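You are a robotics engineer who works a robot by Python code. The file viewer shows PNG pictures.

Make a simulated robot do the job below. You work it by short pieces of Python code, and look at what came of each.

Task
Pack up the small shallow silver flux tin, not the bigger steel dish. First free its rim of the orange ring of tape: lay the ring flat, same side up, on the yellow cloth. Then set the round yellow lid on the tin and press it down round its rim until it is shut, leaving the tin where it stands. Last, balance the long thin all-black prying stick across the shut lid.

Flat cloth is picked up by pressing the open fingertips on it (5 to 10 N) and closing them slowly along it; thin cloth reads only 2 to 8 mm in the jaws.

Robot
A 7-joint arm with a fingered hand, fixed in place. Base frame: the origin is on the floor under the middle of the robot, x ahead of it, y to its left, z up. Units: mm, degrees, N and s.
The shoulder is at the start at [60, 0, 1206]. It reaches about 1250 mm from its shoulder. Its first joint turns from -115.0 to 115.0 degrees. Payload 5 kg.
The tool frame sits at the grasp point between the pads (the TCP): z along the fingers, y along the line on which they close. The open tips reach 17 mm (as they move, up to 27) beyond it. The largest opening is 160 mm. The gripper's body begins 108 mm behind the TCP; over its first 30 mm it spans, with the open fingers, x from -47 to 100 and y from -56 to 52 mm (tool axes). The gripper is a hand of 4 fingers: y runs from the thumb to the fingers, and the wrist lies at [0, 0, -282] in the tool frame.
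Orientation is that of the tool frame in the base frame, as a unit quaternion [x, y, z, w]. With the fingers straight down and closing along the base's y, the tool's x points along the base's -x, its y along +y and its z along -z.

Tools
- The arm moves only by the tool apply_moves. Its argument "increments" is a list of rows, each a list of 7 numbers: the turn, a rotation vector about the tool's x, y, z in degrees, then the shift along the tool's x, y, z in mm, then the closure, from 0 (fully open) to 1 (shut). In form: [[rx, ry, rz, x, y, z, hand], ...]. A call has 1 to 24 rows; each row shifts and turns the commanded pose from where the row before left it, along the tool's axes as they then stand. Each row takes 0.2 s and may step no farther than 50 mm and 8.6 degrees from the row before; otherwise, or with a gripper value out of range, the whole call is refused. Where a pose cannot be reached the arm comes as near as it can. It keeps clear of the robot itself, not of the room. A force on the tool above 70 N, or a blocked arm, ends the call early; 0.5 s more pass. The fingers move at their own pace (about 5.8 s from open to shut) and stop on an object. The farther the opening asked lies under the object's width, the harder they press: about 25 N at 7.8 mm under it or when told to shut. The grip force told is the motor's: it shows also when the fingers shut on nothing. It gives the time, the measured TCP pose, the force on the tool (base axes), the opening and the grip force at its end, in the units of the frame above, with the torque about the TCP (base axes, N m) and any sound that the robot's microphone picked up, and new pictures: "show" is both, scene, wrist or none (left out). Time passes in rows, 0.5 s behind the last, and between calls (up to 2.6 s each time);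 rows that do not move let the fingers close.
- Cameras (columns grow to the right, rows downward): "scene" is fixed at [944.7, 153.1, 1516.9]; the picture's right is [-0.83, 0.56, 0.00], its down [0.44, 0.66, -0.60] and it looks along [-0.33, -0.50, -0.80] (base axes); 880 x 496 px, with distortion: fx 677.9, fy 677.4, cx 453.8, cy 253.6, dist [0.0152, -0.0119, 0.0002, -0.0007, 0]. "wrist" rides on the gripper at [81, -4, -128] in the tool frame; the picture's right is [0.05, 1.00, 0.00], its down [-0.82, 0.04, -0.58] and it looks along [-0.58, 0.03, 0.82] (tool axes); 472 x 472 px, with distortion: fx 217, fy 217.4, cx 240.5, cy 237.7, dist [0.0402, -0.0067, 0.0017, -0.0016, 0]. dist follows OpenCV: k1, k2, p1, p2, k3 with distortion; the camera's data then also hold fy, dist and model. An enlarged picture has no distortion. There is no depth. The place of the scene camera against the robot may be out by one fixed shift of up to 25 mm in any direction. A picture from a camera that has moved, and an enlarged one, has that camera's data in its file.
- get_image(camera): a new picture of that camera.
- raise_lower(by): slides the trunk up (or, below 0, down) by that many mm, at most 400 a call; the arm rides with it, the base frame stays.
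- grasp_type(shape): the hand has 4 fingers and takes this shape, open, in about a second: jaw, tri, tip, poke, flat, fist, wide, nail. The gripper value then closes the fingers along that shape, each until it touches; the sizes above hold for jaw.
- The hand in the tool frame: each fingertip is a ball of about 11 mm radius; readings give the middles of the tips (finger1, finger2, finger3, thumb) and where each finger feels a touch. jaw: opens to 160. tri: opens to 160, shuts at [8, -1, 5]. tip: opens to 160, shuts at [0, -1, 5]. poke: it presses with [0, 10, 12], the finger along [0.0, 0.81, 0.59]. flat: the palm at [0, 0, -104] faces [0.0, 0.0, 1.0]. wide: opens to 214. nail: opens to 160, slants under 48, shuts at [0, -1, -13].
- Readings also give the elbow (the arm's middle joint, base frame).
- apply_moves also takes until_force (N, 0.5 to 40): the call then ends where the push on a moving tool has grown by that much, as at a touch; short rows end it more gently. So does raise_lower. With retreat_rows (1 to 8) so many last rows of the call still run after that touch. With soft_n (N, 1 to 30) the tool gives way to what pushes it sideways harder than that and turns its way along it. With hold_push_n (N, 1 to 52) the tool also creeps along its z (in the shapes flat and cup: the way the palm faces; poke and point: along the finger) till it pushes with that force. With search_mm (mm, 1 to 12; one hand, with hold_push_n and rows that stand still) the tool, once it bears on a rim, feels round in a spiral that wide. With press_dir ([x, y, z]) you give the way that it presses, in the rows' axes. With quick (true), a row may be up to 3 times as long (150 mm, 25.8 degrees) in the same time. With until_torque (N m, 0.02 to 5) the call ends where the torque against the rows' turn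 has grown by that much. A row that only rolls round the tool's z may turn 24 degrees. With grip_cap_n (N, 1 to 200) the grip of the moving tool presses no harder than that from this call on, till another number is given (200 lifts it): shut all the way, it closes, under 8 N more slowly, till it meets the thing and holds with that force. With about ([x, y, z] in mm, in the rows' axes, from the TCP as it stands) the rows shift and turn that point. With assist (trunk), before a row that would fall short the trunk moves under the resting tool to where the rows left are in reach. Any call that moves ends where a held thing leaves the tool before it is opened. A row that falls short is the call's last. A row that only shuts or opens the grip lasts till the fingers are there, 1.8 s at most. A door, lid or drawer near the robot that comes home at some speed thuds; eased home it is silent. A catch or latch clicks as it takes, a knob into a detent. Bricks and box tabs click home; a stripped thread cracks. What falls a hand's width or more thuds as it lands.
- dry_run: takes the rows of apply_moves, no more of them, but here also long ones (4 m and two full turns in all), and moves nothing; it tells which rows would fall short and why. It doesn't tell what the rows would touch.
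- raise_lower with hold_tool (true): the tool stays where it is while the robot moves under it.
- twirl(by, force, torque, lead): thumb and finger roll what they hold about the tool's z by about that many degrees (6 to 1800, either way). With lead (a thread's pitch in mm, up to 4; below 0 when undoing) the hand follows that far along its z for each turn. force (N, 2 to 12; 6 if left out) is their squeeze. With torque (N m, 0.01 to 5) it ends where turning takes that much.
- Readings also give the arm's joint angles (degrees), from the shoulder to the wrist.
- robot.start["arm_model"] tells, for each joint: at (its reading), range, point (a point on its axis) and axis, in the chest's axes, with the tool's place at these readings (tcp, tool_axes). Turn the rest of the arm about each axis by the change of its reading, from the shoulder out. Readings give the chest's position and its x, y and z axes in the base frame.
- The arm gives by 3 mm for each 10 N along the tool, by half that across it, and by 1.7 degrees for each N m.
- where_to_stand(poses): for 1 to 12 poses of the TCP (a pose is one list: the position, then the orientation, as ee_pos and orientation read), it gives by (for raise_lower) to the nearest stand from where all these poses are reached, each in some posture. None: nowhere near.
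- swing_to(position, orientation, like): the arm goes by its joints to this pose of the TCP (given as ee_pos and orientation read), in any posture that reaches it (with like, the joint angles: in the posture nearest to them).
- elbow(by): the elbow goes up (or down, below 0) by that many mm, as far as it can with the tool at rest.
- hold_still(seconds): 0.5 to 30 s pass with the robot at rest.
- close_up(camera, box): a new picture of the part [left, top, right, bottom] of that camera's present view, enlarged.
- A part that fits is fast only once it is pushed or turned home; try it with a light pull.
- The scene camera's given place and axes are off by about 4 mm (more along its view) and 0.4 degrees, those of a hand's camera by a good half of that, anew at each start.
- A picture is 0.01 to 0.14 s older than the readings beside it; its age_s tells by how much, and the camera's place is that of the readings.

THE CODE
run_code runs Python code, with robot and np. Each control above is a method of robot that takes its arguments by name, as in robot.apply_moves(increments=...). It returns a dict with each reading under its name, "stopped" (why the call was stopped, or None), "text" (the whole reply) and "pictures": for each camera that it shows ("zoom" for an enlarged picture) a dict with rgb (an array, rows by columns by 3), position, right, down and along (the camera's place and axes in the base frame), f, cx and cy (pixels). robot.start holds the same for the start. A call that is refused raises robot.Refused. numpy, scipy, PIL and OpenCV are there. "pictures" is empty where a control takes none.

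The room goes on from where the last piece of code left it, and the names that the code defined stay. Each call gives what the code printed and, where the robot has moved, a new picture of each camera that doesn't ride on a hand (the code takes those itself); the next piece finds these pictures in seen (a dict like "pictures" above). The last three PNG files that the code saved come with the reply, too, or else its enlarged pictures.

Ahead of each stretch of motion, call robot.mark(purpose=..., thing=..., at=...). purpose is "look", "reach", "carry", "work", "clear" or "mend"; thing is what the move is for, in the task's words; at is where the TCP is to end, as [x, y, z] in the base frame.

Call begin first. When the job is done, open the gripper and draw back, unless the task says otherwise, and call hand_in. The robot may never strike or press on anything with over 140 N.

Request:
begin()

```text
The code runs in /workdir/runs/start0.
t: 0.0
ee_pos: [732.8, 71.9, 1049.1]
orientation: [0.0, 1.0, -0.001, 0.001]
force: [-0.2, 0.6, -0.8]
moment: [0.02, 0.02, 0.02]
gripper_width: 159.9
grasp_force: 0.1
shape: jaw
fingertips: [[30.6, 90.6, 6.8], [0.1, 89.8, 7.4], [-30.0, 89.8, 6.9], [0.2, -91.8, 4.2]]
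joint angles: [13.1, 34.9, 26.3, 99.3, -19.3, 50.3, -68.5]
elbow: [374.2, -51.6, 1594.0]
trunk travel left (down, up): [-561.0, 429.0]
chest position: [1.1, 0.2, 1206.3]
chest axes: [[1.0, 0.0002, -0.0001], [-0.0002, 1.0, -0.0001], [0.0001, 0.0001, 1.0]]
at 0 s; pictures: scene
```

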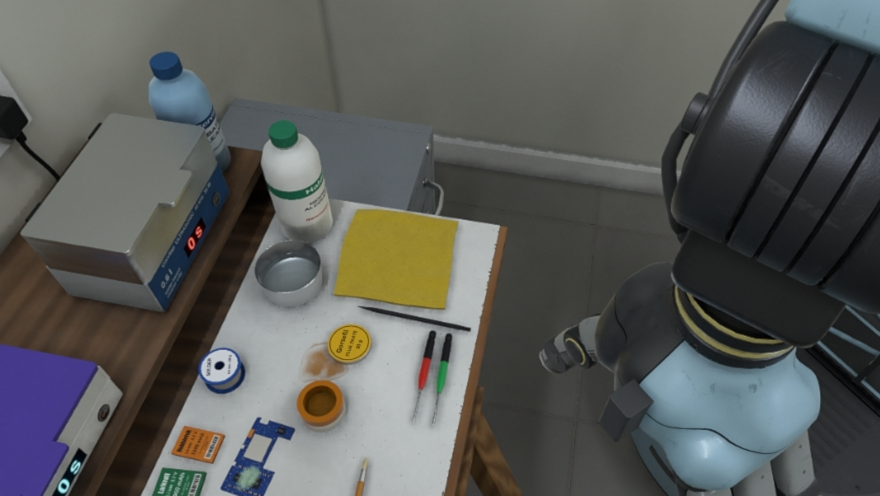

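```python
print(robot.start.keys())
print(robot.start['text'])
print(robot.start['arm_model'])
from PIL import Image
for k,v in robot.start['pictures'].items():
    print(k,{a:b for a,b in v.items() if a!='rgb'})
w=robot.get_image(camera='wrist')
print(w['text'])
p=w['pictures']['wrist']; print({a:b for a,b in p.items() if a!='rgb'})
Image.fromarray(p['rgb']).resize((944,944),Image.LANCZOS).save('w0.png')
W0=p
z=robot.close_up(camera='scene',box=[270,300,420,450])
Z0=z['pictures']['zoom']; print({a:b for a,b in Z0.items() if a!='rgb'},Z0['rgb'].shape)
Image.fromarray(Z0['rgb']).save('z0.png')
z=robot.close_up(camera='scene',box=[310,190,510,360])
Z1=z['pictures']['zoom']; print({a:b for a,b in Z1.items() if a!='rgb'},Z1['rgb'].shape)
Image.fromarray(Z1['rgb']).save('z1.png')
```

```text
dict_keys(['stopped', 'text', 't', 'ee_pos', 'orientation', 'force', 'moment', 'gripper_width', 'grasp_force', 'shape', 'fingertips', 'joint angles', 'elbow', 'trunk travel left (down, up)', 'chest position', 'chest axes', 'pictures', 'arm_model'])
t: 0.0
ee_pos: [732.8, 71.9, 1049.1]
orientation: [0.0, 1.0, -0.001, 0.001]
force: [-0.2, 0.6, -0.8]
moment: [0.02, 0.02, 0.02]
gripper_width: 159.9
grasp_force: 0.1
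shape: jaw
fingertips: [[30.6, 90.6, 6.8], [0.1, 89.8, 7.4], [-30.0, 89.8, 6.9], [0.2, -91.8, 4.2]]
joint angles: [13.1, 34.9, 26.3, 99.3, -19.3, 50.3, -68.5]
elbow: [374.2, -51.6, 1594.0]
trunk travel left (down, up): [-561.0, 429.0]
chest position: [1.1, 0.2, 1206.3]
chest axes: [[1.0, 0.0002, -0.0001], [-0.0002, 1.0, -0.0001], [0.0001, 0.0001, 1.0]]
{'at': [13.11, 34.86, 26.27, 99.25, -19.29, 50.34, -68.5], 'range': [[-112.0, 112.0], [-18.0, 155.0], [-147.0, 147.0], [2.0, 147.0], [-164.0, 164.0], [-115.0, 115.0], [-172.0, 172.0]], 'point': [[59.9, -0.1, -99.9], [59.9, -0.1, 0.1], [143.2, -19.5, 123.0], [373.1, -53.4, 387.6], [508.2, -15.6, 325.0], [732.8, 72.7, 125.1], [732.9, 72.6, 55.1]], 'axis': [[0.0001, 0.0001, -1.0], [0.2268, 0.9739, 0.0001], [0.5566, -0.1297, 0.8206], [-0.1503, 0.9557, 0.253], [0.7169, 0.2816, -0.6377], [-0.3668, 0.9303, -0.0016], [0.0012, -0.0012, -1.0]], 'slides': [False, False, False, False, False, False, False], 'tcp': [733.1, 72.3, -156.6], 'tool_axes': [[-1.0, -0.0003, -0.0012], [-0.0003, 1.0, -0.0012], [0.0012, -0.0012, -1.0]]}
scene {'position': array([ 944.7,  153.1, 1516.9]), 'right': array([-0.8315,  0.5555,  0.    ]), 'down': array([ 0.4442,  0.6649, -0.6005]), 'along': array([-0.3336, -0.4993, -0.7996]), 'f': 677.9, 'cx': 453.8, 'cy': 253.6, 'fy': 677.4, 'dist': array([ 0.0152, -0.0119,  0.0002, -0.0007,  0.    ]), 'model': 'radial', 'age_s': 0.029}
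wrist {'position': array([ 651.9,   67.7, 1176.9]), 'right': array([-0.052 ,  0.9986, -0.001 ]), 'down': array([0.8143, 0.043 , 0.5788]), 'along': array([ 0.5781,  0.0293, -0.8155]), 'f': 217.0, 'cx': 240.5, 'cy': 237.7, 'fy': 217.4, 'dist': array([ 0.0402, -0.0067,  0.0017, -0.0016,  0.    ]), 'model': 'radial', 'age_s': 0.052}
taken
{'position': array([ 651.9,   67.7, 1176.9]), 'right': array([-0.052 ,  0.9986, -0.001 ]), 'down': array([0.8143, 0.043 , 0.5788]), 'along': array([ 0.5781,  0.0293, -0.8155]), 'f': 217.0, 'cx': 240.5, 'cy': 237.7, 'fy': 217.4, 'dist': array([ 0.0402, -0.0067,  0.0017, -0.0016,  0.    ]), 'model': 'radial', 'age_s': 0.052}
{'position': array([ 944.7,  153.1, 1516.9]), 'right': array([-0.8315,  0.5555,  0.    ]), 'down': array([ 0.4442,  0.6649, -0.6005]), 'along': array([-0.3336, -0.4993, -0.7996]), 'f': 2250.1, 'cx': 800.3, 'cy': -154.1, 'age_s': 0.029} (497, 880, 3)
{'position': array([ 944.7,  153.1, 1516.9]), 'right': array([-0.8315,  0.5555,  0.    ]), 'down': array([ 0.4442,  0.6649, -0.6005]), 'along': array([-0.3336, -0.4993, -0.7996]), 'f': 1982.5, 'cx': 567.8, 'cy': 186.0, 'age_s': 0.029} (497, 880, 3)
at 0 s; pictures: w0.png, z0.png, z1.png
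```

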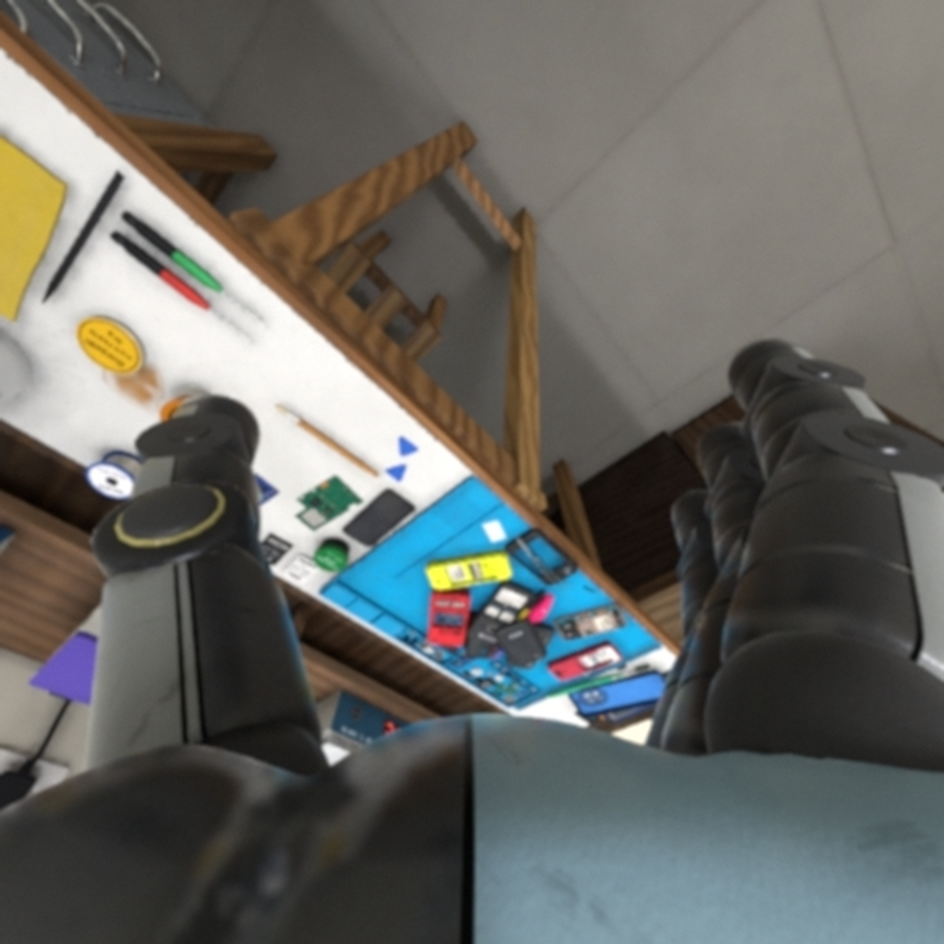

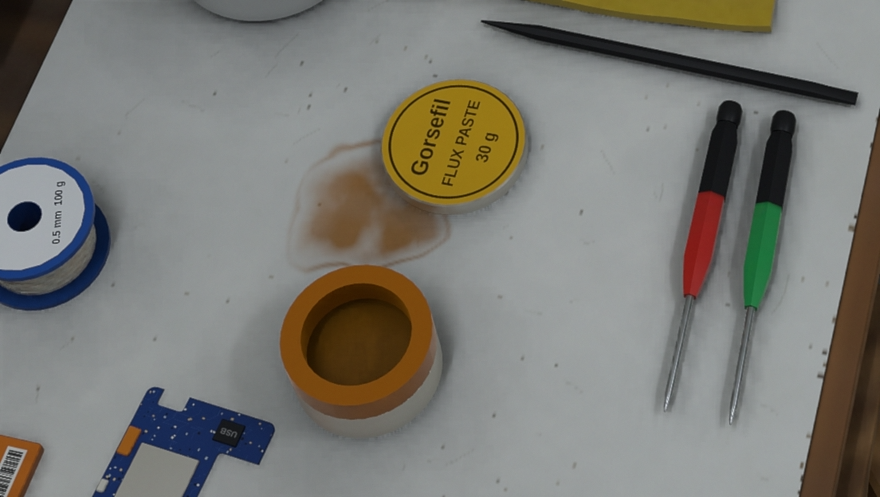

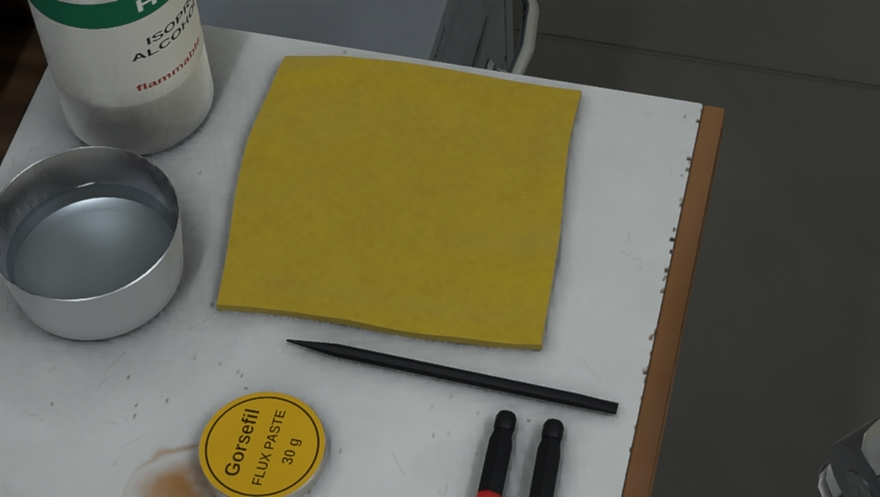

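```python
import cv2
from scipy.spatial.transform import Rotation as Rot
def zoom(cam,box,name):
    z=robot.close_up(camera=cam,box=box)['pictures']['zoom']
    Image.fromarray(z['rgb']).save(name)
    print(name,z['rgb'].shape,z['f'],z['cx'],z['cy'])
    return z
def ray(p,u,v):
    K=np.array([[p['f'],0,p['cx']],[0,p.get('fy',p['f']),p['cy']],[0,0,1.]])
    d=np.array(p['dist'],float) if 'dist' in p else np.zeros(5)
    x,y=cv2.undistortPoints(np.array([[[u,v]]],float),K,d)[0,0]
    r=x*np.array(p['right'])+y*np.array(p['down'])+np.array(p['along'])
    return np.array(p['position'],float),r/np.linalg.norm(r)
def proj(p,X):
    X=np.atleast_2d(np.array(X,float))-p['position']
    c=np.stack([X@p['right'],X@p['down'],X@p['along']],1)
    K=np.array([[p['f'],0,p['cx']],[0,p.get('fy',p['f']),p['cy']],[0,0,1.]])
    d=np.array(p['dist'],float) if 'dist' in p else np.zeros(5)
    return cv2.projectPoints(c,np.zeros(3),np.zeros(3),K,d)[0][:,0]
def onz(p,u,v,z):
    o,r=ray(p,u,v); return o+r*(z-o[2])/r[2]
def tri(obs):
    A=np.zeros((3,3));b=np.zeros(3);rs=[]
    for p,u,v in obs:
        o,r=ray(p,u,v);M=np.eye(3)-np.outer(r,r);A+=M;b+=M@o;rs.append((o,M))
    X=np.linalg.solve(A,b)
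    return X,[float(np.linalg.norm(M@(X-o))) for o,M in rs]
np.set_printoptions(precision=2,suppress=True)
ZW1=zoom('wrist',[0,70,150,220],'zw1.png')
ZT=zoom('scene',[280,365,362,447],'zt.png')
ZL=zoom('scene',[309,303,391,385],'zl.png')
```

```text
zw1.png (472, 472, 3) 700.4 747.8 528.0
zt.png (497, 880, 3) 4116.2 1244.7 -675.8
zl.png (497, 880, 3) 4112.1 1068.7 -299.4
at 0 s; pictures: zw1.png, zt.png, zl.png
```

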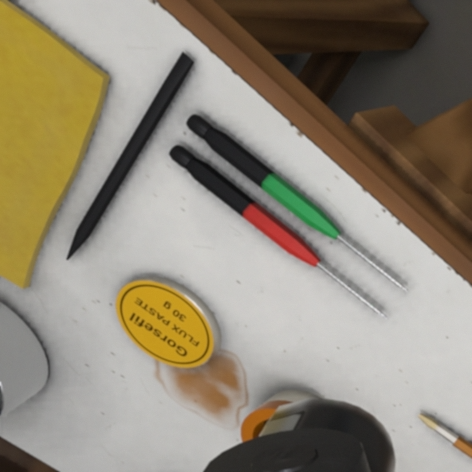

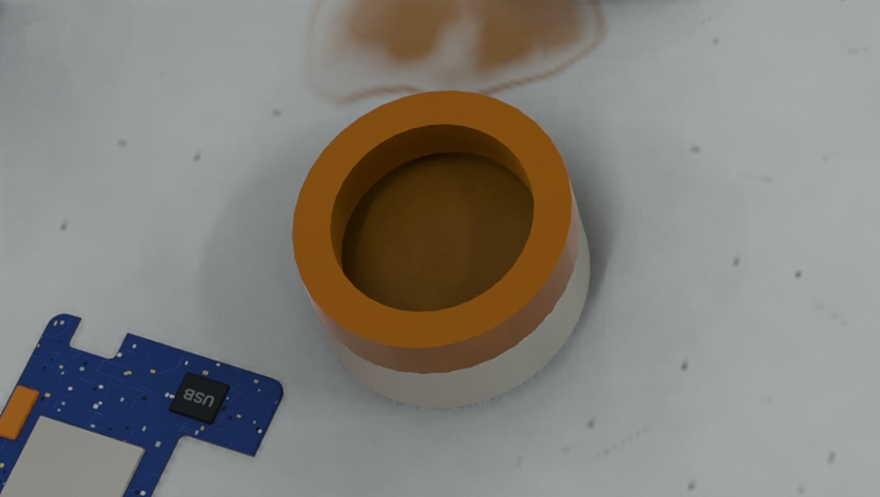

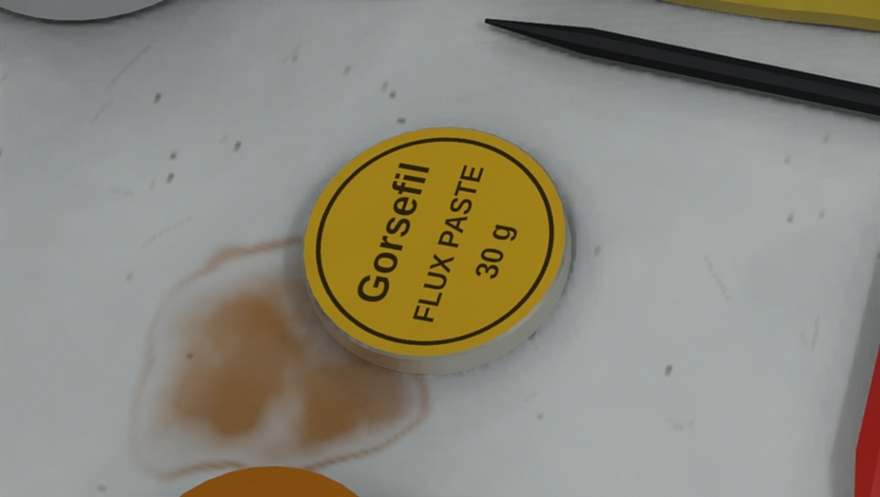

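```python
pairs={'sticktip':((Z0,482,21),(ZW1,68,259)),
'stickend':((Z0,857,98),(ZW1,188,56)),
'redtip':((Z0,666,411),(ZW1,386,317)),
'greentip':((Z0,731,424),(ZW1,406,290)),
'redneck':((Z0,691,295),(ZW1,317,263)),
'greenneck':((Z0,751,307),(ZW1,338,236)),
'lid':((Z0,454,143),(ZW1,165,323)),
'clothA':((Z1,542,346),(ZW1,108,76)),
'clothB':((Z1,218,305),(ZW1,25,287))}
for k,v in pairs.items(): print(k,*tri(v))
S0=robot.start['pictures']['scene']
R0=Rot.from_quat(robot.start['orientation'])
tips=R0.apply(robot.start['fingertips'])+robot.start['ee_pos']
print(tips,proj(S0,tips))
ZH=zoom('scene',[520,300,640,400],'zh.png')
print(proj(ZH,tips))
```

```text
sticktip [ 780.87 -321.78  753.96] [0.5468179492422724, 0.5468179492422214]
stickend [ 677.05 -208.1   757.92] [1.486595050806026, 1.4865950508059462]
redtip [ 805.67 -142.84  754.32] [2.5677354517454005, 2.5677354517454076]
greentip [ 788.79 -126.65  753.69] [3.104359206847313, 3.1043592068472865]
redneck [ 774.89 -174.38  756.76] [1.9982483376204567, 1.9982483376204052]
greenneck [ 759.19 -158.08  756.71] [1.9393473953351086, 1.9393473953351783]
lid [ 816.5  -279.64  754.73] [1.6346451062530434, 1.6346451062529945]
clothA [ 687.44 -252.99  757.59] [0.6038415409412784, 0.6038415409414088]
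clothB [ 798.45 -355.6   754.46] [0.11509825144585345, 0.11509825144589986]
[[ 702.21  162.49 1042.06]
 [ 732.71  161.69 1041.52]
 [ 762.81  161.69 1042.08]
 [ 732.61  -19.91 1045.08]] [[762.27 527.52]
 [729.43 553.56]
 [697.04 581.13]
 [555.62 347.55]]
zh.png (497, 880, 3) 3371.5 -187.6 -230.8
[[1342.08 1127.53]
 [1179.24 1256.66]
 [1018.62 1393.22]
 [ 318.68  236.58]]
at 0 s; pictures: zh.png
```

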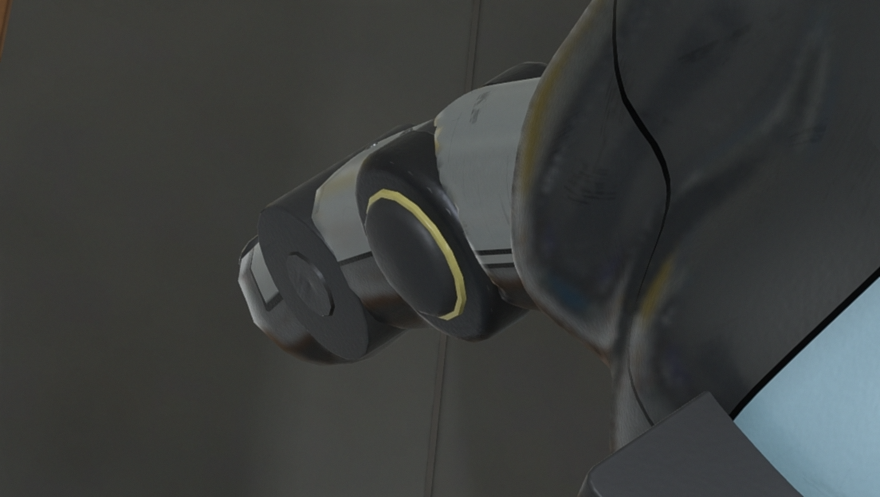

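```python
from scipy.optimize import least_squares
from scipy.ndimage import map_coordinates, gaussian_filter
def circ(c,r,a):
    a=np.radians(a); return np.stack([c[0]+r*np.cos(a),c[1]+r*np.sin(a),np.full(len(a),c[2])],1)
def fitc(P):
    A=np.c_[2*P[:,:2],np.ones(len(P))];s=np.linalg.lstsq(A,(P[:,:2]**2).sum(1),rcond=None)[0]
    r=np.sqrt(s[2]+s[0]**2+s[1]**2)
    return np.array([s[0],s[1],P[0,2]]),r,np.std(np.linalg.norm(P[:,:2]-s[:2],axis=1))
def fitpx(p,px,z): return fitc(np.array([onz(p,u,v,z) for u,v in px]))
def edges(p,c,r,angs,w=4,sig=1.0):
    im=gaussian_filter(p['rgb'].astype(float),(sig,sig,0))
    angs=np.array(angs,float)
    q=proj(p,circ(c,r,angs));t=proj(p,circ(c,r,angs+0.5))-q;t/=np.linalg.norm(t,axis=1)[:,None]
    n=np.stack([t[:,1],-t[:,0]],1);s=np.arange(-w,w+.01,.1);out=[]
    for qq,nn in zip(q,n):
        L=qq+s[:,None]*nn
        v=np.stack([map_coordinates(im[...,k],[L[:,1],L[:,0]],order=1,mode='nearest') for k in range(3)],1)
        g=np.linalg.norm(np.gradient(gaussian_filter(v,(5,0),mode='nearest'),axis=0),axis=1)
        out.append(L[np.argmax(g)])
    return np.array(out)
def draw(p,curves,name,sc=2,pts=None):
    im=cv2.resize(p['rgb'],None,fx=sc,fy=sc,interpolation=cv2.INTER_CUBIC).copy()
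    cols=[(255,0,0),(0,255,0),(0,100,255),(255,0,255),(0,255,255),(255,255,255)]
    for i,C in enumerate(curves):
        for u,v in proj(p,C):
            if abs(u)<5000 and abs(v)<5000: cv2.circle(im,(int(round((u+.5)*sc-.5)),int(round((v+.5)*sc-.5))),1,cols[i%6],-1)
    if pts is not None:
        for u,v in pts: cv2.circle(im,(int(round((u+.5)*sc-.5)),int(round((v+.5)*sc-.5))),2,(255,255,255),-1)
    Image.fromarray(im).save(name)
A=np.arange(0,360,5.)
zt=750
c,r,e=fitpx(ZT,[(293,235),(450,91),(571,200),(415,348),(340,137),(530,295)],zt+29)
ring_top_px=edges(ZT,c,r,A); c,r,e=fitpx(ZT,ring_top_px,zt+29); print('ring top',c,r,e)
ci,ri,e=fitpx(ZT,[(331,230),(447,124),(533,205),(420,311)],zt+29); print('ring in',ci,ri,e)
draw(ZT,[circ(c,r,A),circ(c-[0,0,12],r,A),circ(c-[0,0,29],r-1,A)],'a.png')
for z in (15,17,19): print('ring bot',z,fitpx(ZT,[(340,342),(380,366),(425,373),(470,368),(520,344),(555,307),(577,255)],zt+z))
print('tin bot',fitpx(ZT,[(355,377),(395,400),(440,407),(490,398),(540,368),(575,325),(590,270)],zt))
cl,rl,e=fitpx(ZL,[(305,250),(445,127),(565,232),(425,356)],zt+8)
lid_top_px=edges(ZL,cl,rl,A); cl,rl,e=fitpx(ZL,lid_top_px,zt+8); print('lid top',cl,rl,e)
print('lid bot',fitpx(ZL,[(350,350),(385,368),(430,375),(480,365),(530,333),(560,293),(571,250)],zt))
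draw(ZL,[circ(cl,rl,A),circ(cl-[0,0,8],rl+.3,A)],'b.png')
for n,(u,v) in dict(c1=(285,57),c2=(580,91),c3=(542,346),c4=(218,305),bottle=(135,100),dish=(92,270)).items(): print(n,onz(Z1,u,v,zt+2))
print('spool',onz(S0,226,376,zt))
```

```text
ring top [ 886.66 -215.88  779.  ] 26.68970302221552 0.05254046621324417
ring in [ 886.59 -215.87  779.  ] 19.365539511005245 0.025901893616598223
ring bot 15 (array([ 886.48, -216.25,  765.  ]), np.float64(26.5336824442197), np.float64(0.11665521459126561))
ring bot 17 (array([ 886.63, -215.26,  767.  ]), np.float64(26.46310475449557), np.float64(0.11634492009849683))
ring bot 19 (array([ 886.79, -214.28,  769.  ]), np.float64(26.39252706481987), np.float64(0.11603462560555362))
tin bot (array([ 886.65, -216.16,  750.  ]), np.float64(26.824382165397747), np.float64(0.038947122029541696))
lid top [ 817.54 -277.15  758.  ] 27.302202939688712 0.04612792743239758
lid bot (array([ 817.39, -277.4 ,  750.  ]), np.float64(27.71822540110753), np.float64(0.13704365343711986))
c1 [ 699.41 -472.28  752.  ]
c2 [ 587.46 -370.59  752.  ]
c3 [ 685.91 -255.36  752.  ]
c4 [ 798.04 -357.11  752.  ]
bottle [ 775.27 -489.05  752.  ]
dish [ 837.88 -407.28  752.  ]
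spool [ 965.89 -324.72  750.  ]
at 0 s; pictures: a.png, b.png
```

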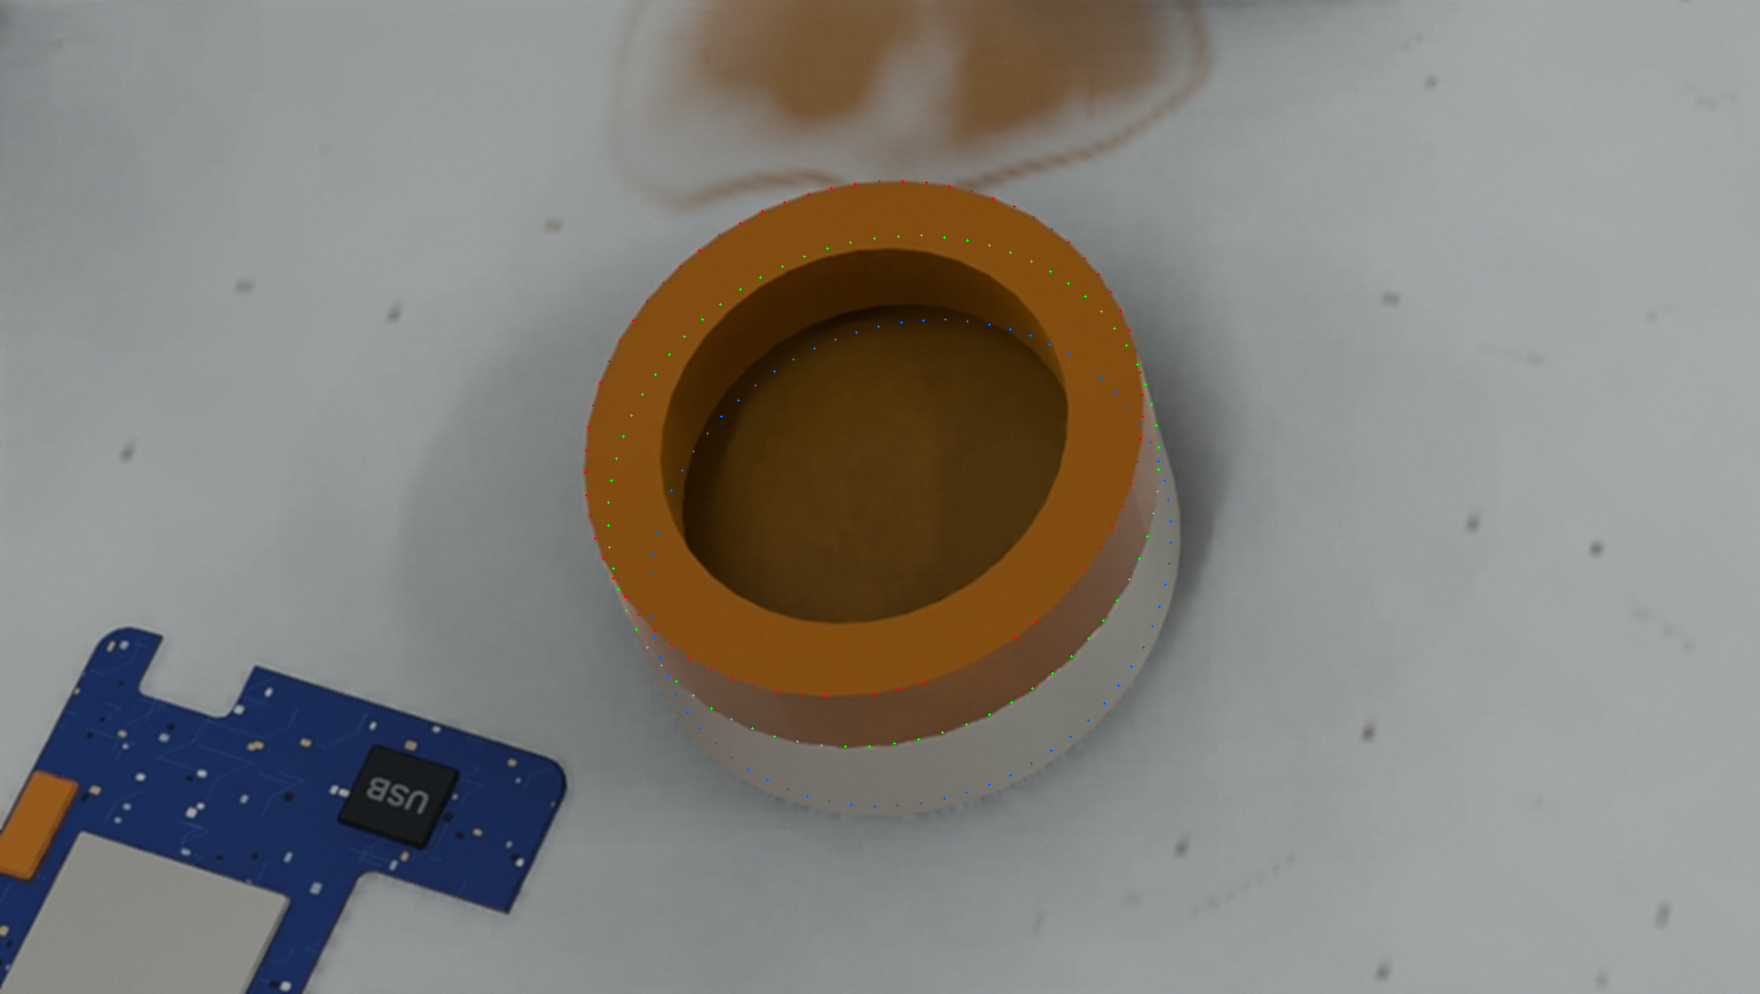

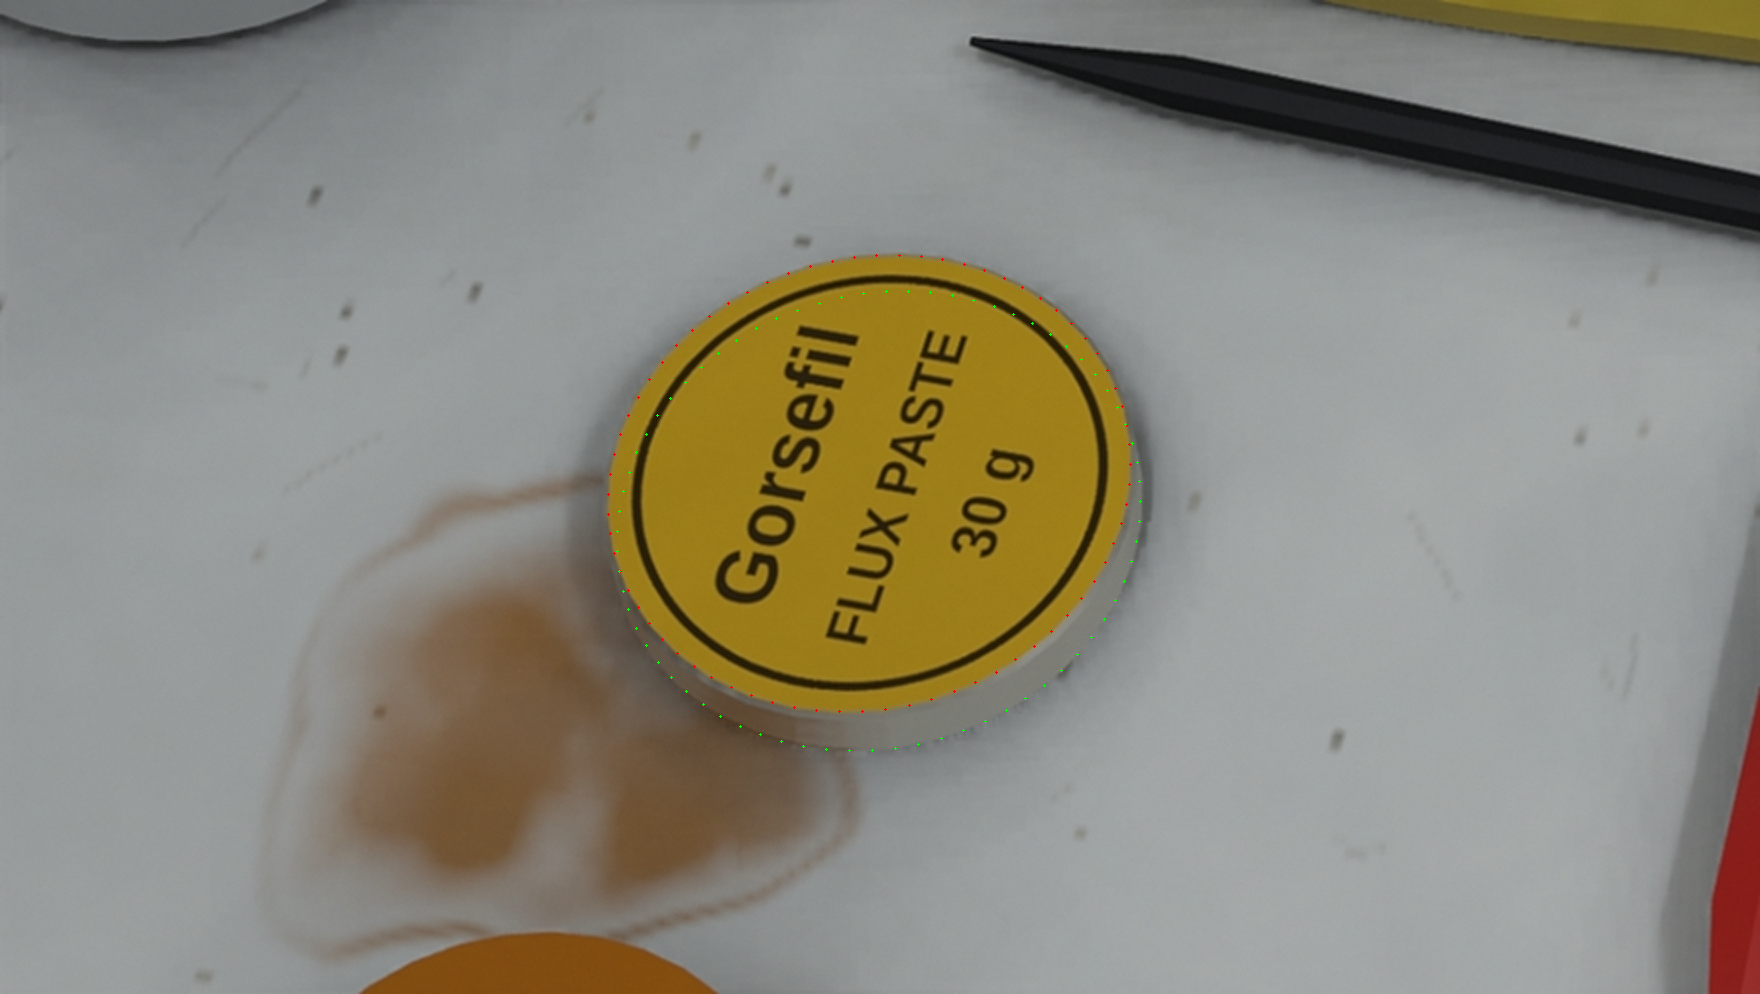

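```python
def Ryaw(yaw): return Rot.from_euler('z',yaw,degrees=True)*Rot.from_quat([0,1,0,0])
last=robot.start
cmdP=np.array(last['ee_pos'],float);cmdR=Rot.from_quat(last['orientation']);cmdG=0.0
def gw(w): return float(np.clip(1-w/160.,0,1))
def rows_from(poses,P=None,R=None):
    P=cmdP if P is None else P;R=cmdR if R is None else R
    rows=[]
    for p,r,g in poses:
        rows.append([float(x) for x in list((R.inv()*r).as_rotvec(degrees=True))+list(R.inv().apply(p-P))+[g]])
        P,R=p,r
    return rows
from math import comb
def bez(ctrl,R1=None,g=None,n=None,v=38,gfun=None):
    C=np.array([cmdP]+[np.array(c,float) for c in ctrl]);m=len(C)-1
    R1=cmdR if R1 is None else R1; g=cmdG if g is None else g
    t=np.linspace(0,1,400);B=sum(comb(m,i)*((1-t)**(m-i)*t**i)[:,None]*C[i] for i in range(m+1))
    s=np.r_[0,np.cumsum(np.linalg.norm(np.diff(B,axis=0),axis=1))]
    rv=(cmdR.inv()*R1).as_rotvec()
    if n is None: n=int(min(24,max(2,np.ceil(s[-1]*1.57/v),np.ceil(np.degrees(np.linalg.norm(rv))*1.57/7))))
    out=[]
    for k in range(1,n+1):
        u=.5-.5*np.cos(np.pi*k/n)
        p=np.array([np.interp(u*s[-1],s,B[:,j]) for j in range(3)]) if s[-1]>1e-6 else C[-1]
        out.append((p,cmdR*Rot.from_rotvec(rv*u),g if gfun is None else gfun(k/n)))
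    return out
def run(poses,quiet=False,**kw):
    global last,cmdP,cmdR,cmdG
    last=robot.apply_moves(increments=rows_from(poses),**kw)
    cmdP,cmdR,cmdG=poses[-1]
    if last['stopped'] or 'hold_push_n' in kw or 'soft_n' in kw:
        cmdP=np.array(last['ee_pos'],float)
    if not quiet: print(last['text'])
    print('cmd',cmdP,'meas',last['ee_pos'],'rot err',(cmdR.inv()*Rot.from_quat(last['orientation'])).as_rotvec(degrees=True),'stopped',last['stopped'])
    return last
YAW=-47.6
RY=Ryaw(YAW)
q=list(RY.as_quat())
print(robot.where_to_stand(poses=[[886,-216,780]+q,[817,-277,765]+q,[693,-364,775]+q,[729,-265,752]+q,[886,-216,870]+q])['text'])
ps=bez([[870,-200,980],[886,-216,860]],RY,gw(84))
print(len(ps))
d=robot.dry_run(increments=rows_from(ps));print(d)
```

```text
by: -100.0
17
{'stopped': None, 'text': 'every row is in reach\nfingertips at the last pose, as now bent (base frame): [[933.0, -132.0, 853.0], [953.0, -155.0, 853.0], [973.0, -177.0, 853.0], [818.0, -277.0, 856.0]]', 'every row is in reach': '', 'fingertips at the last pose, as now bent (base frame)': [[933.0, -132.0, 853.0], [953.0, -155.0, 853.0], [973.0, -177.0, 853.0], [818.0, -277.0, 856.0]], 'pictures': {}}
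at 0 s; pictures: scene
```

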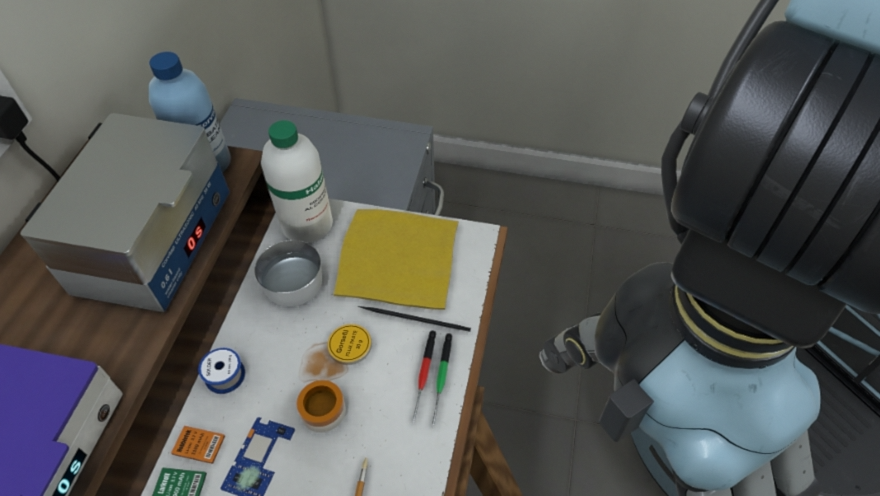

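```python
for P in [[886,-216,780],[910,-235,755],[817,-277,755],[693,-364,760],[729,-265,745],[886,-216,870]]:
    print(P,robot.where_to_stand(poses=[P+q])['text'])
way=[[886,-216,860],[886,-216,765],[886,-216,820],[693,-364,820],[693,-364,750],[693,-364,820],[817,-277,820],[817,-277,745],[886,-216,820],[910,-235,750],[729,-265,820],[729,-265,745]]
print(robot.dry_run(increments=rows_from([(np.array(p,float),RY,.5) for p in way]))['text'])
```

```text
[886, -216, 780] by: -100.0
[910, -235, 755] by: -100.0
[817, -277, 755] by: -100.0
[693, -364, 760] by: 0.0
[729, -265, 745] by: 0.0
[886, -216, 870] by: 0.0
every row is in reach
fingertips at the last pose, as now bent (base frame): [[775.0, -181.0, 738.0], [796.0, -204.0, 738.0], [816.0, -226.0, 738.0], [661.0, -326.0, 741.0]]
at 0 s; pictures: scene
```

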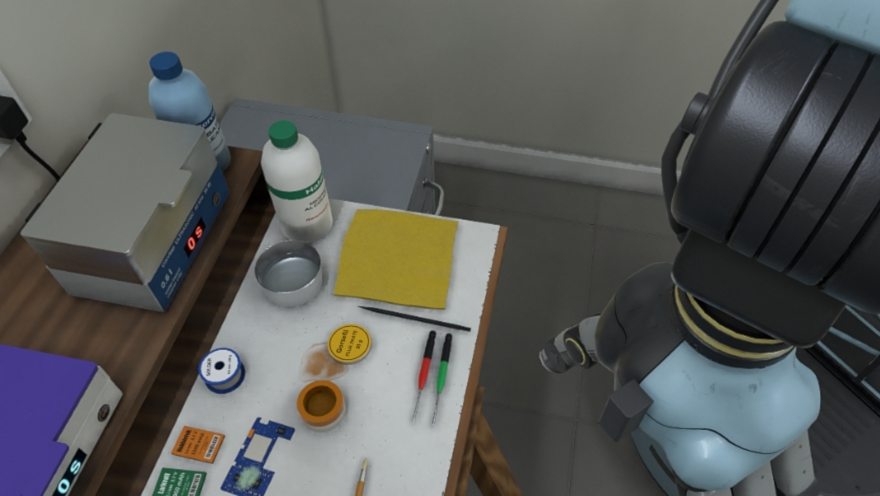

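```python
robot.mark(purpose='reach',thing='orange ring of tape',at=[886,-216,788])
run(bez([[850,-150,1030],[886,-216,950]],RY,gw(84)))
def wpic(name):
    p=robot.get_image(camera='wrist')['pictures']['wrist']
    Image.fromarray(p['rgb']).resize((944,944),Image.LANCZOS).save(name);return p
def zat(cam,p,X,half,name):
    u,v=proj(p,X)[0]
    H,Wd=p['rgb'].shape[:2]
    u=min(max(u,half),Wd-half);v=min(max(v,half),H-half)
    return zoom(cam,[int(u-half),int(v-half),int(u+half),int(v+half)],name)
W1=wpic('w1.png');L1=last
W1r=zat('wrist',W1,[886,-216,770],42,'w1r.png')
W1l=zat('wrist',W1,[817,-277,755],42,'w1l.png')
```

```text
t: 3.5
ee_pos: [886.8, -217.1, 949.3]
orientation: [0.402, 0.916, -0.001, -0.002]
force: [-0.4, 0.0, -0.3]
moment: [-0.01, 0.01, 0.0]
gripper_width: 83.7
grasp_force: 0.0
shape: jaw
fingertips: [[29.7, 52.1, 6.6], [0.6, 52.1, 6.1], [-29.9, 51.7, 6.2], [-0.2, -55.0, 3.8]]
joint angles: [20.8, 57.7, 11.9, 65.1, -11.8, 58.5, -50.6]
elbow: [477.9, -151.6, 1436.1]
joints allow a turn about the tool's z of: [250.0, -140.0]
trunk travel left (down, up): [-561.0, 429.0]
chest position: [1.1, 0.0, 1206.3]
chest axes: [[1.0, 0.0, -0.0001], [0.0, 1.0, 0.0001], [0.0001, -0.0001, 1.0]]
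cmd [ 886. -216.  950.] meas [886.8, -217.1, 949.3] rot err [ 0.2   0.16 -0.21] stopped None
w1r.png (472, 472, 3) 1221.7 238.3 697.1
w1l.png (472, 472, 3) 1233.3 608.5 744.8
at 4 s; pictures: scene, w1.png, w1r.png, w1l.png
```

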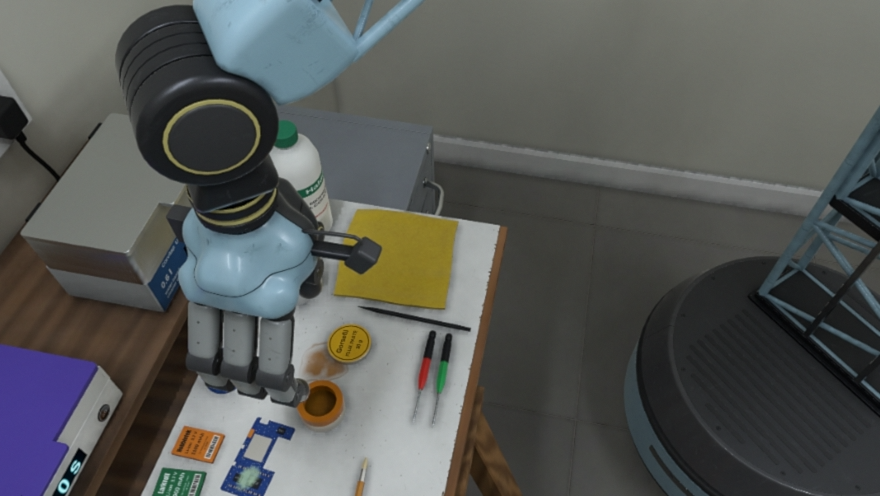

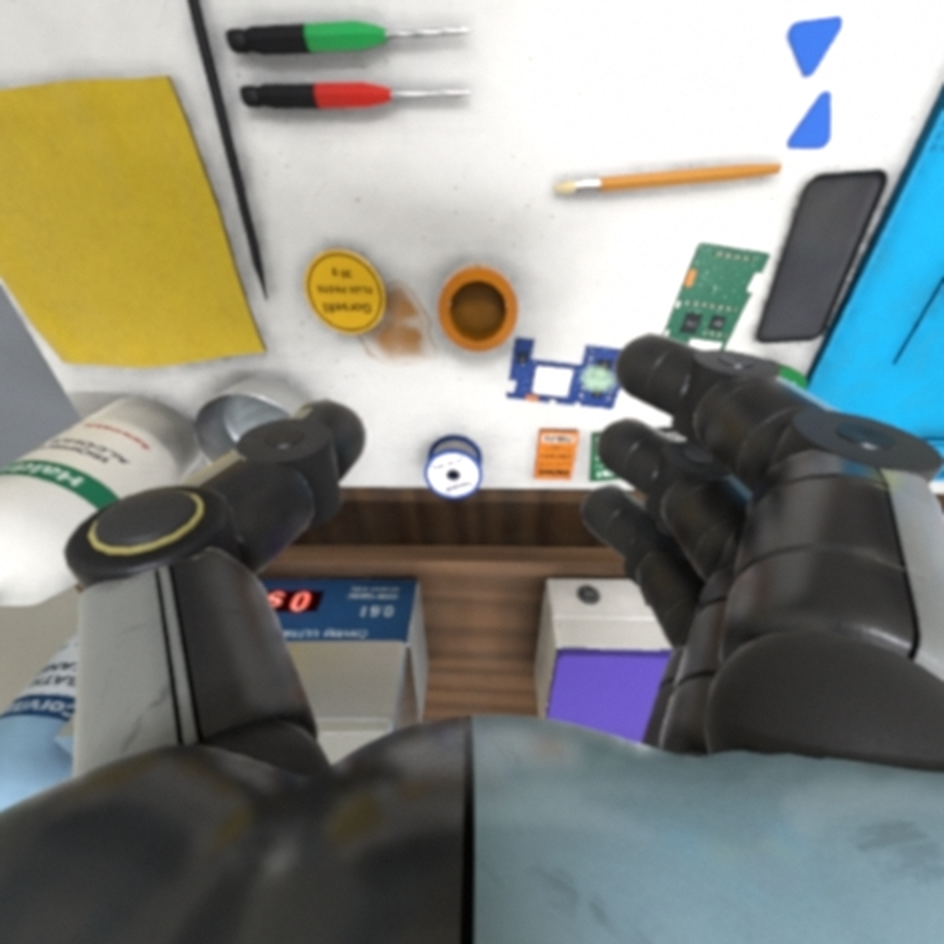

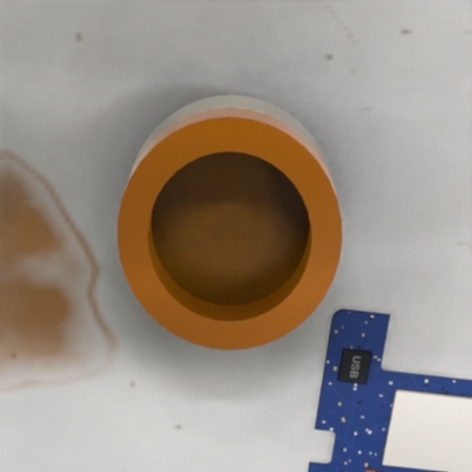

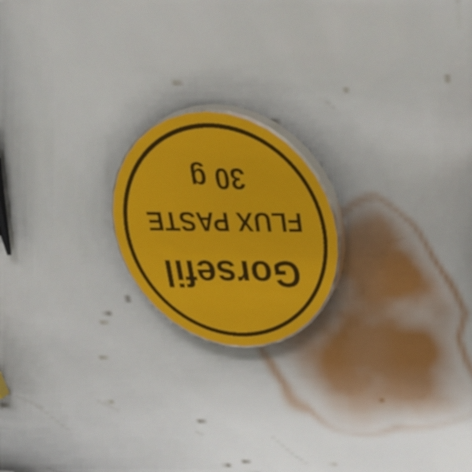

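```python
def autofit(p,px,z,angs=A,w=4):
    c,r,e=fitpx(p,px,z)
    for _ in range(2):
        E=edges(p,c,r,angs,w); c,r,e=fitpx(p,E,z); w=max(2.5,w/2)
    return E,c,r,e
E1r,*f=autofit(W1r,[(118,230),(230,117),(341,230),(230,349)],779);print(f)
E1l,*f=autofit(W1l,[(113,205),(210,111),(337,250),(245,346)],758);print(f)
E0l,*f=autofit(ZW1,[(116,305),(145,280),(214,343),(185,367),(140,346),(195,303)],758);print(f)
for z in (750,754,758,762): print(z,fitpx(ZW1,E0l,z),fitpx(W1l,E1l,z),fitpx(W1r,E1r,z+21))
W1s=zoom('wrist',[40,0,200,160],'w1s.png')
W1c=zoom('wrist',[0,20,280,300],'w1c.png')
robot.mark(purpose='reach',thing='orange ring of tape',at=[886,-217,788])
last=robot.raise_lower(by=-100);print(last['text'])
cmdP=cmdP-[0,0,100]
W2=wpic('w2.png');L2=last
W2r=zat('wrist',W2,[886,-217,770],48,'w2r.png')
W2l=zat('wrist',W2,[817,-277,755],48,'w2l.png')
```

```text
[array([ 882.96, -215.82,  779.  ]), np.float64(26.54490494703195), np.float64(0.04609239658985958)]
[array([ 814.44, -277.3 ,  758.  ]), np.float64(27.118601675532357), np.float64(0.13097947647607222)]
[array([ 816.06, -279.59,  758.  ]), np.float64(26.216203868068387), np.float64(0.6465173719187541)]
750 (array([ 819.19, -286.22,  750.  ]), np.float64(26.716871404355796), np.float64(0.658864325786995)) (array([ 814.07, -280.25,  750.  ]), np.float64(27.797202906062246), np.float64(0.13425703610011572)) (array([ 884.39, -217.33,  771.  ]), np.float64(27.25584984017721), np.float64(0.047326876578870636))
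754 (array([ 817.63, -282.9 ,  754.  ]), np.float64(26.466537636203576), np.float64(0.6526908488528717)) (array([ 814.26, -278.78,  754.  ]), np.float64(27.45790229079664), np.float64(0.13261825628808827)) (array([ 883.68, -216.57,  775.  ]), np.float64(26.900377393592322), np.float64(0.04670963658436793))
758 (array([ 816.06, -279.59,  758.  ]), np.float64(26.216203868068387), np.float64(0.6465173719187541)) (array([ 814.44, -277.3 ,  758.  ]), np.float64(27.118601675532357), np.float64(0.13097947647607222)) (array([ 882.96, -215.82,  779.  ]), np.float64(26.54490494703195), np.float64(0.04609239658985958))
762 (array([ 814.49, -276.27,  762.  ]), np.float64(25.965870099915975), np.float64(0.64034389498464)) (array([ 814.63, -275.82,  762.  ]), np.float64(26.779301060241465), np.float64(0.12934069666404044)) (array([ 882.24, -215.06,  783.  ]), np.float64(26.18943250047139), np.float64(0.04547515659535083))
w1s.png (472, 472, 3) 660.5 589.8 700.2
w1c.png (472, 472, 3) 374.7 400.0 365.1
t: 5.3
ee_pos: [887.0, -216.5, 851.1]
orientation: [0.402, 0.916, -0.001, -0.002]
force: [0.5, 0.0, -0.6]
moment: [-0.01, 0.0, 0.01]
gripper_width: 83.7
grasp_force: 0.0
shape: jaw
fingertips: [[29.7, 52.1, 6.6], [0.6, 52.1, 6.1], [-29.9, 51.7, 6.2], [-0.2, -55.0, 3.8]]
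joint angles: [21.1, 57.7, 12.5, 65.1, -12.5, 58.6, -50.2]
elbow: [477.4, -153.4, 1336.2]
trunk travel left (down, up): [-461.0, 529.0]
chest position: [-1.2, 0.4, 1106.0]
chest axes: [[1.0, 0.0, -0.0002], [0.0, 1.0, 0.0001], [0.0002, -0.0001, 1.0]]
w2r.png (472, 472, 3) 1069.0 247.9 508.2
w2l.png (472, 472, 3) 1079.6 683.6 568.9
at 5 s; pictures: scene, w2.png, w2r.png, w2l.png
```

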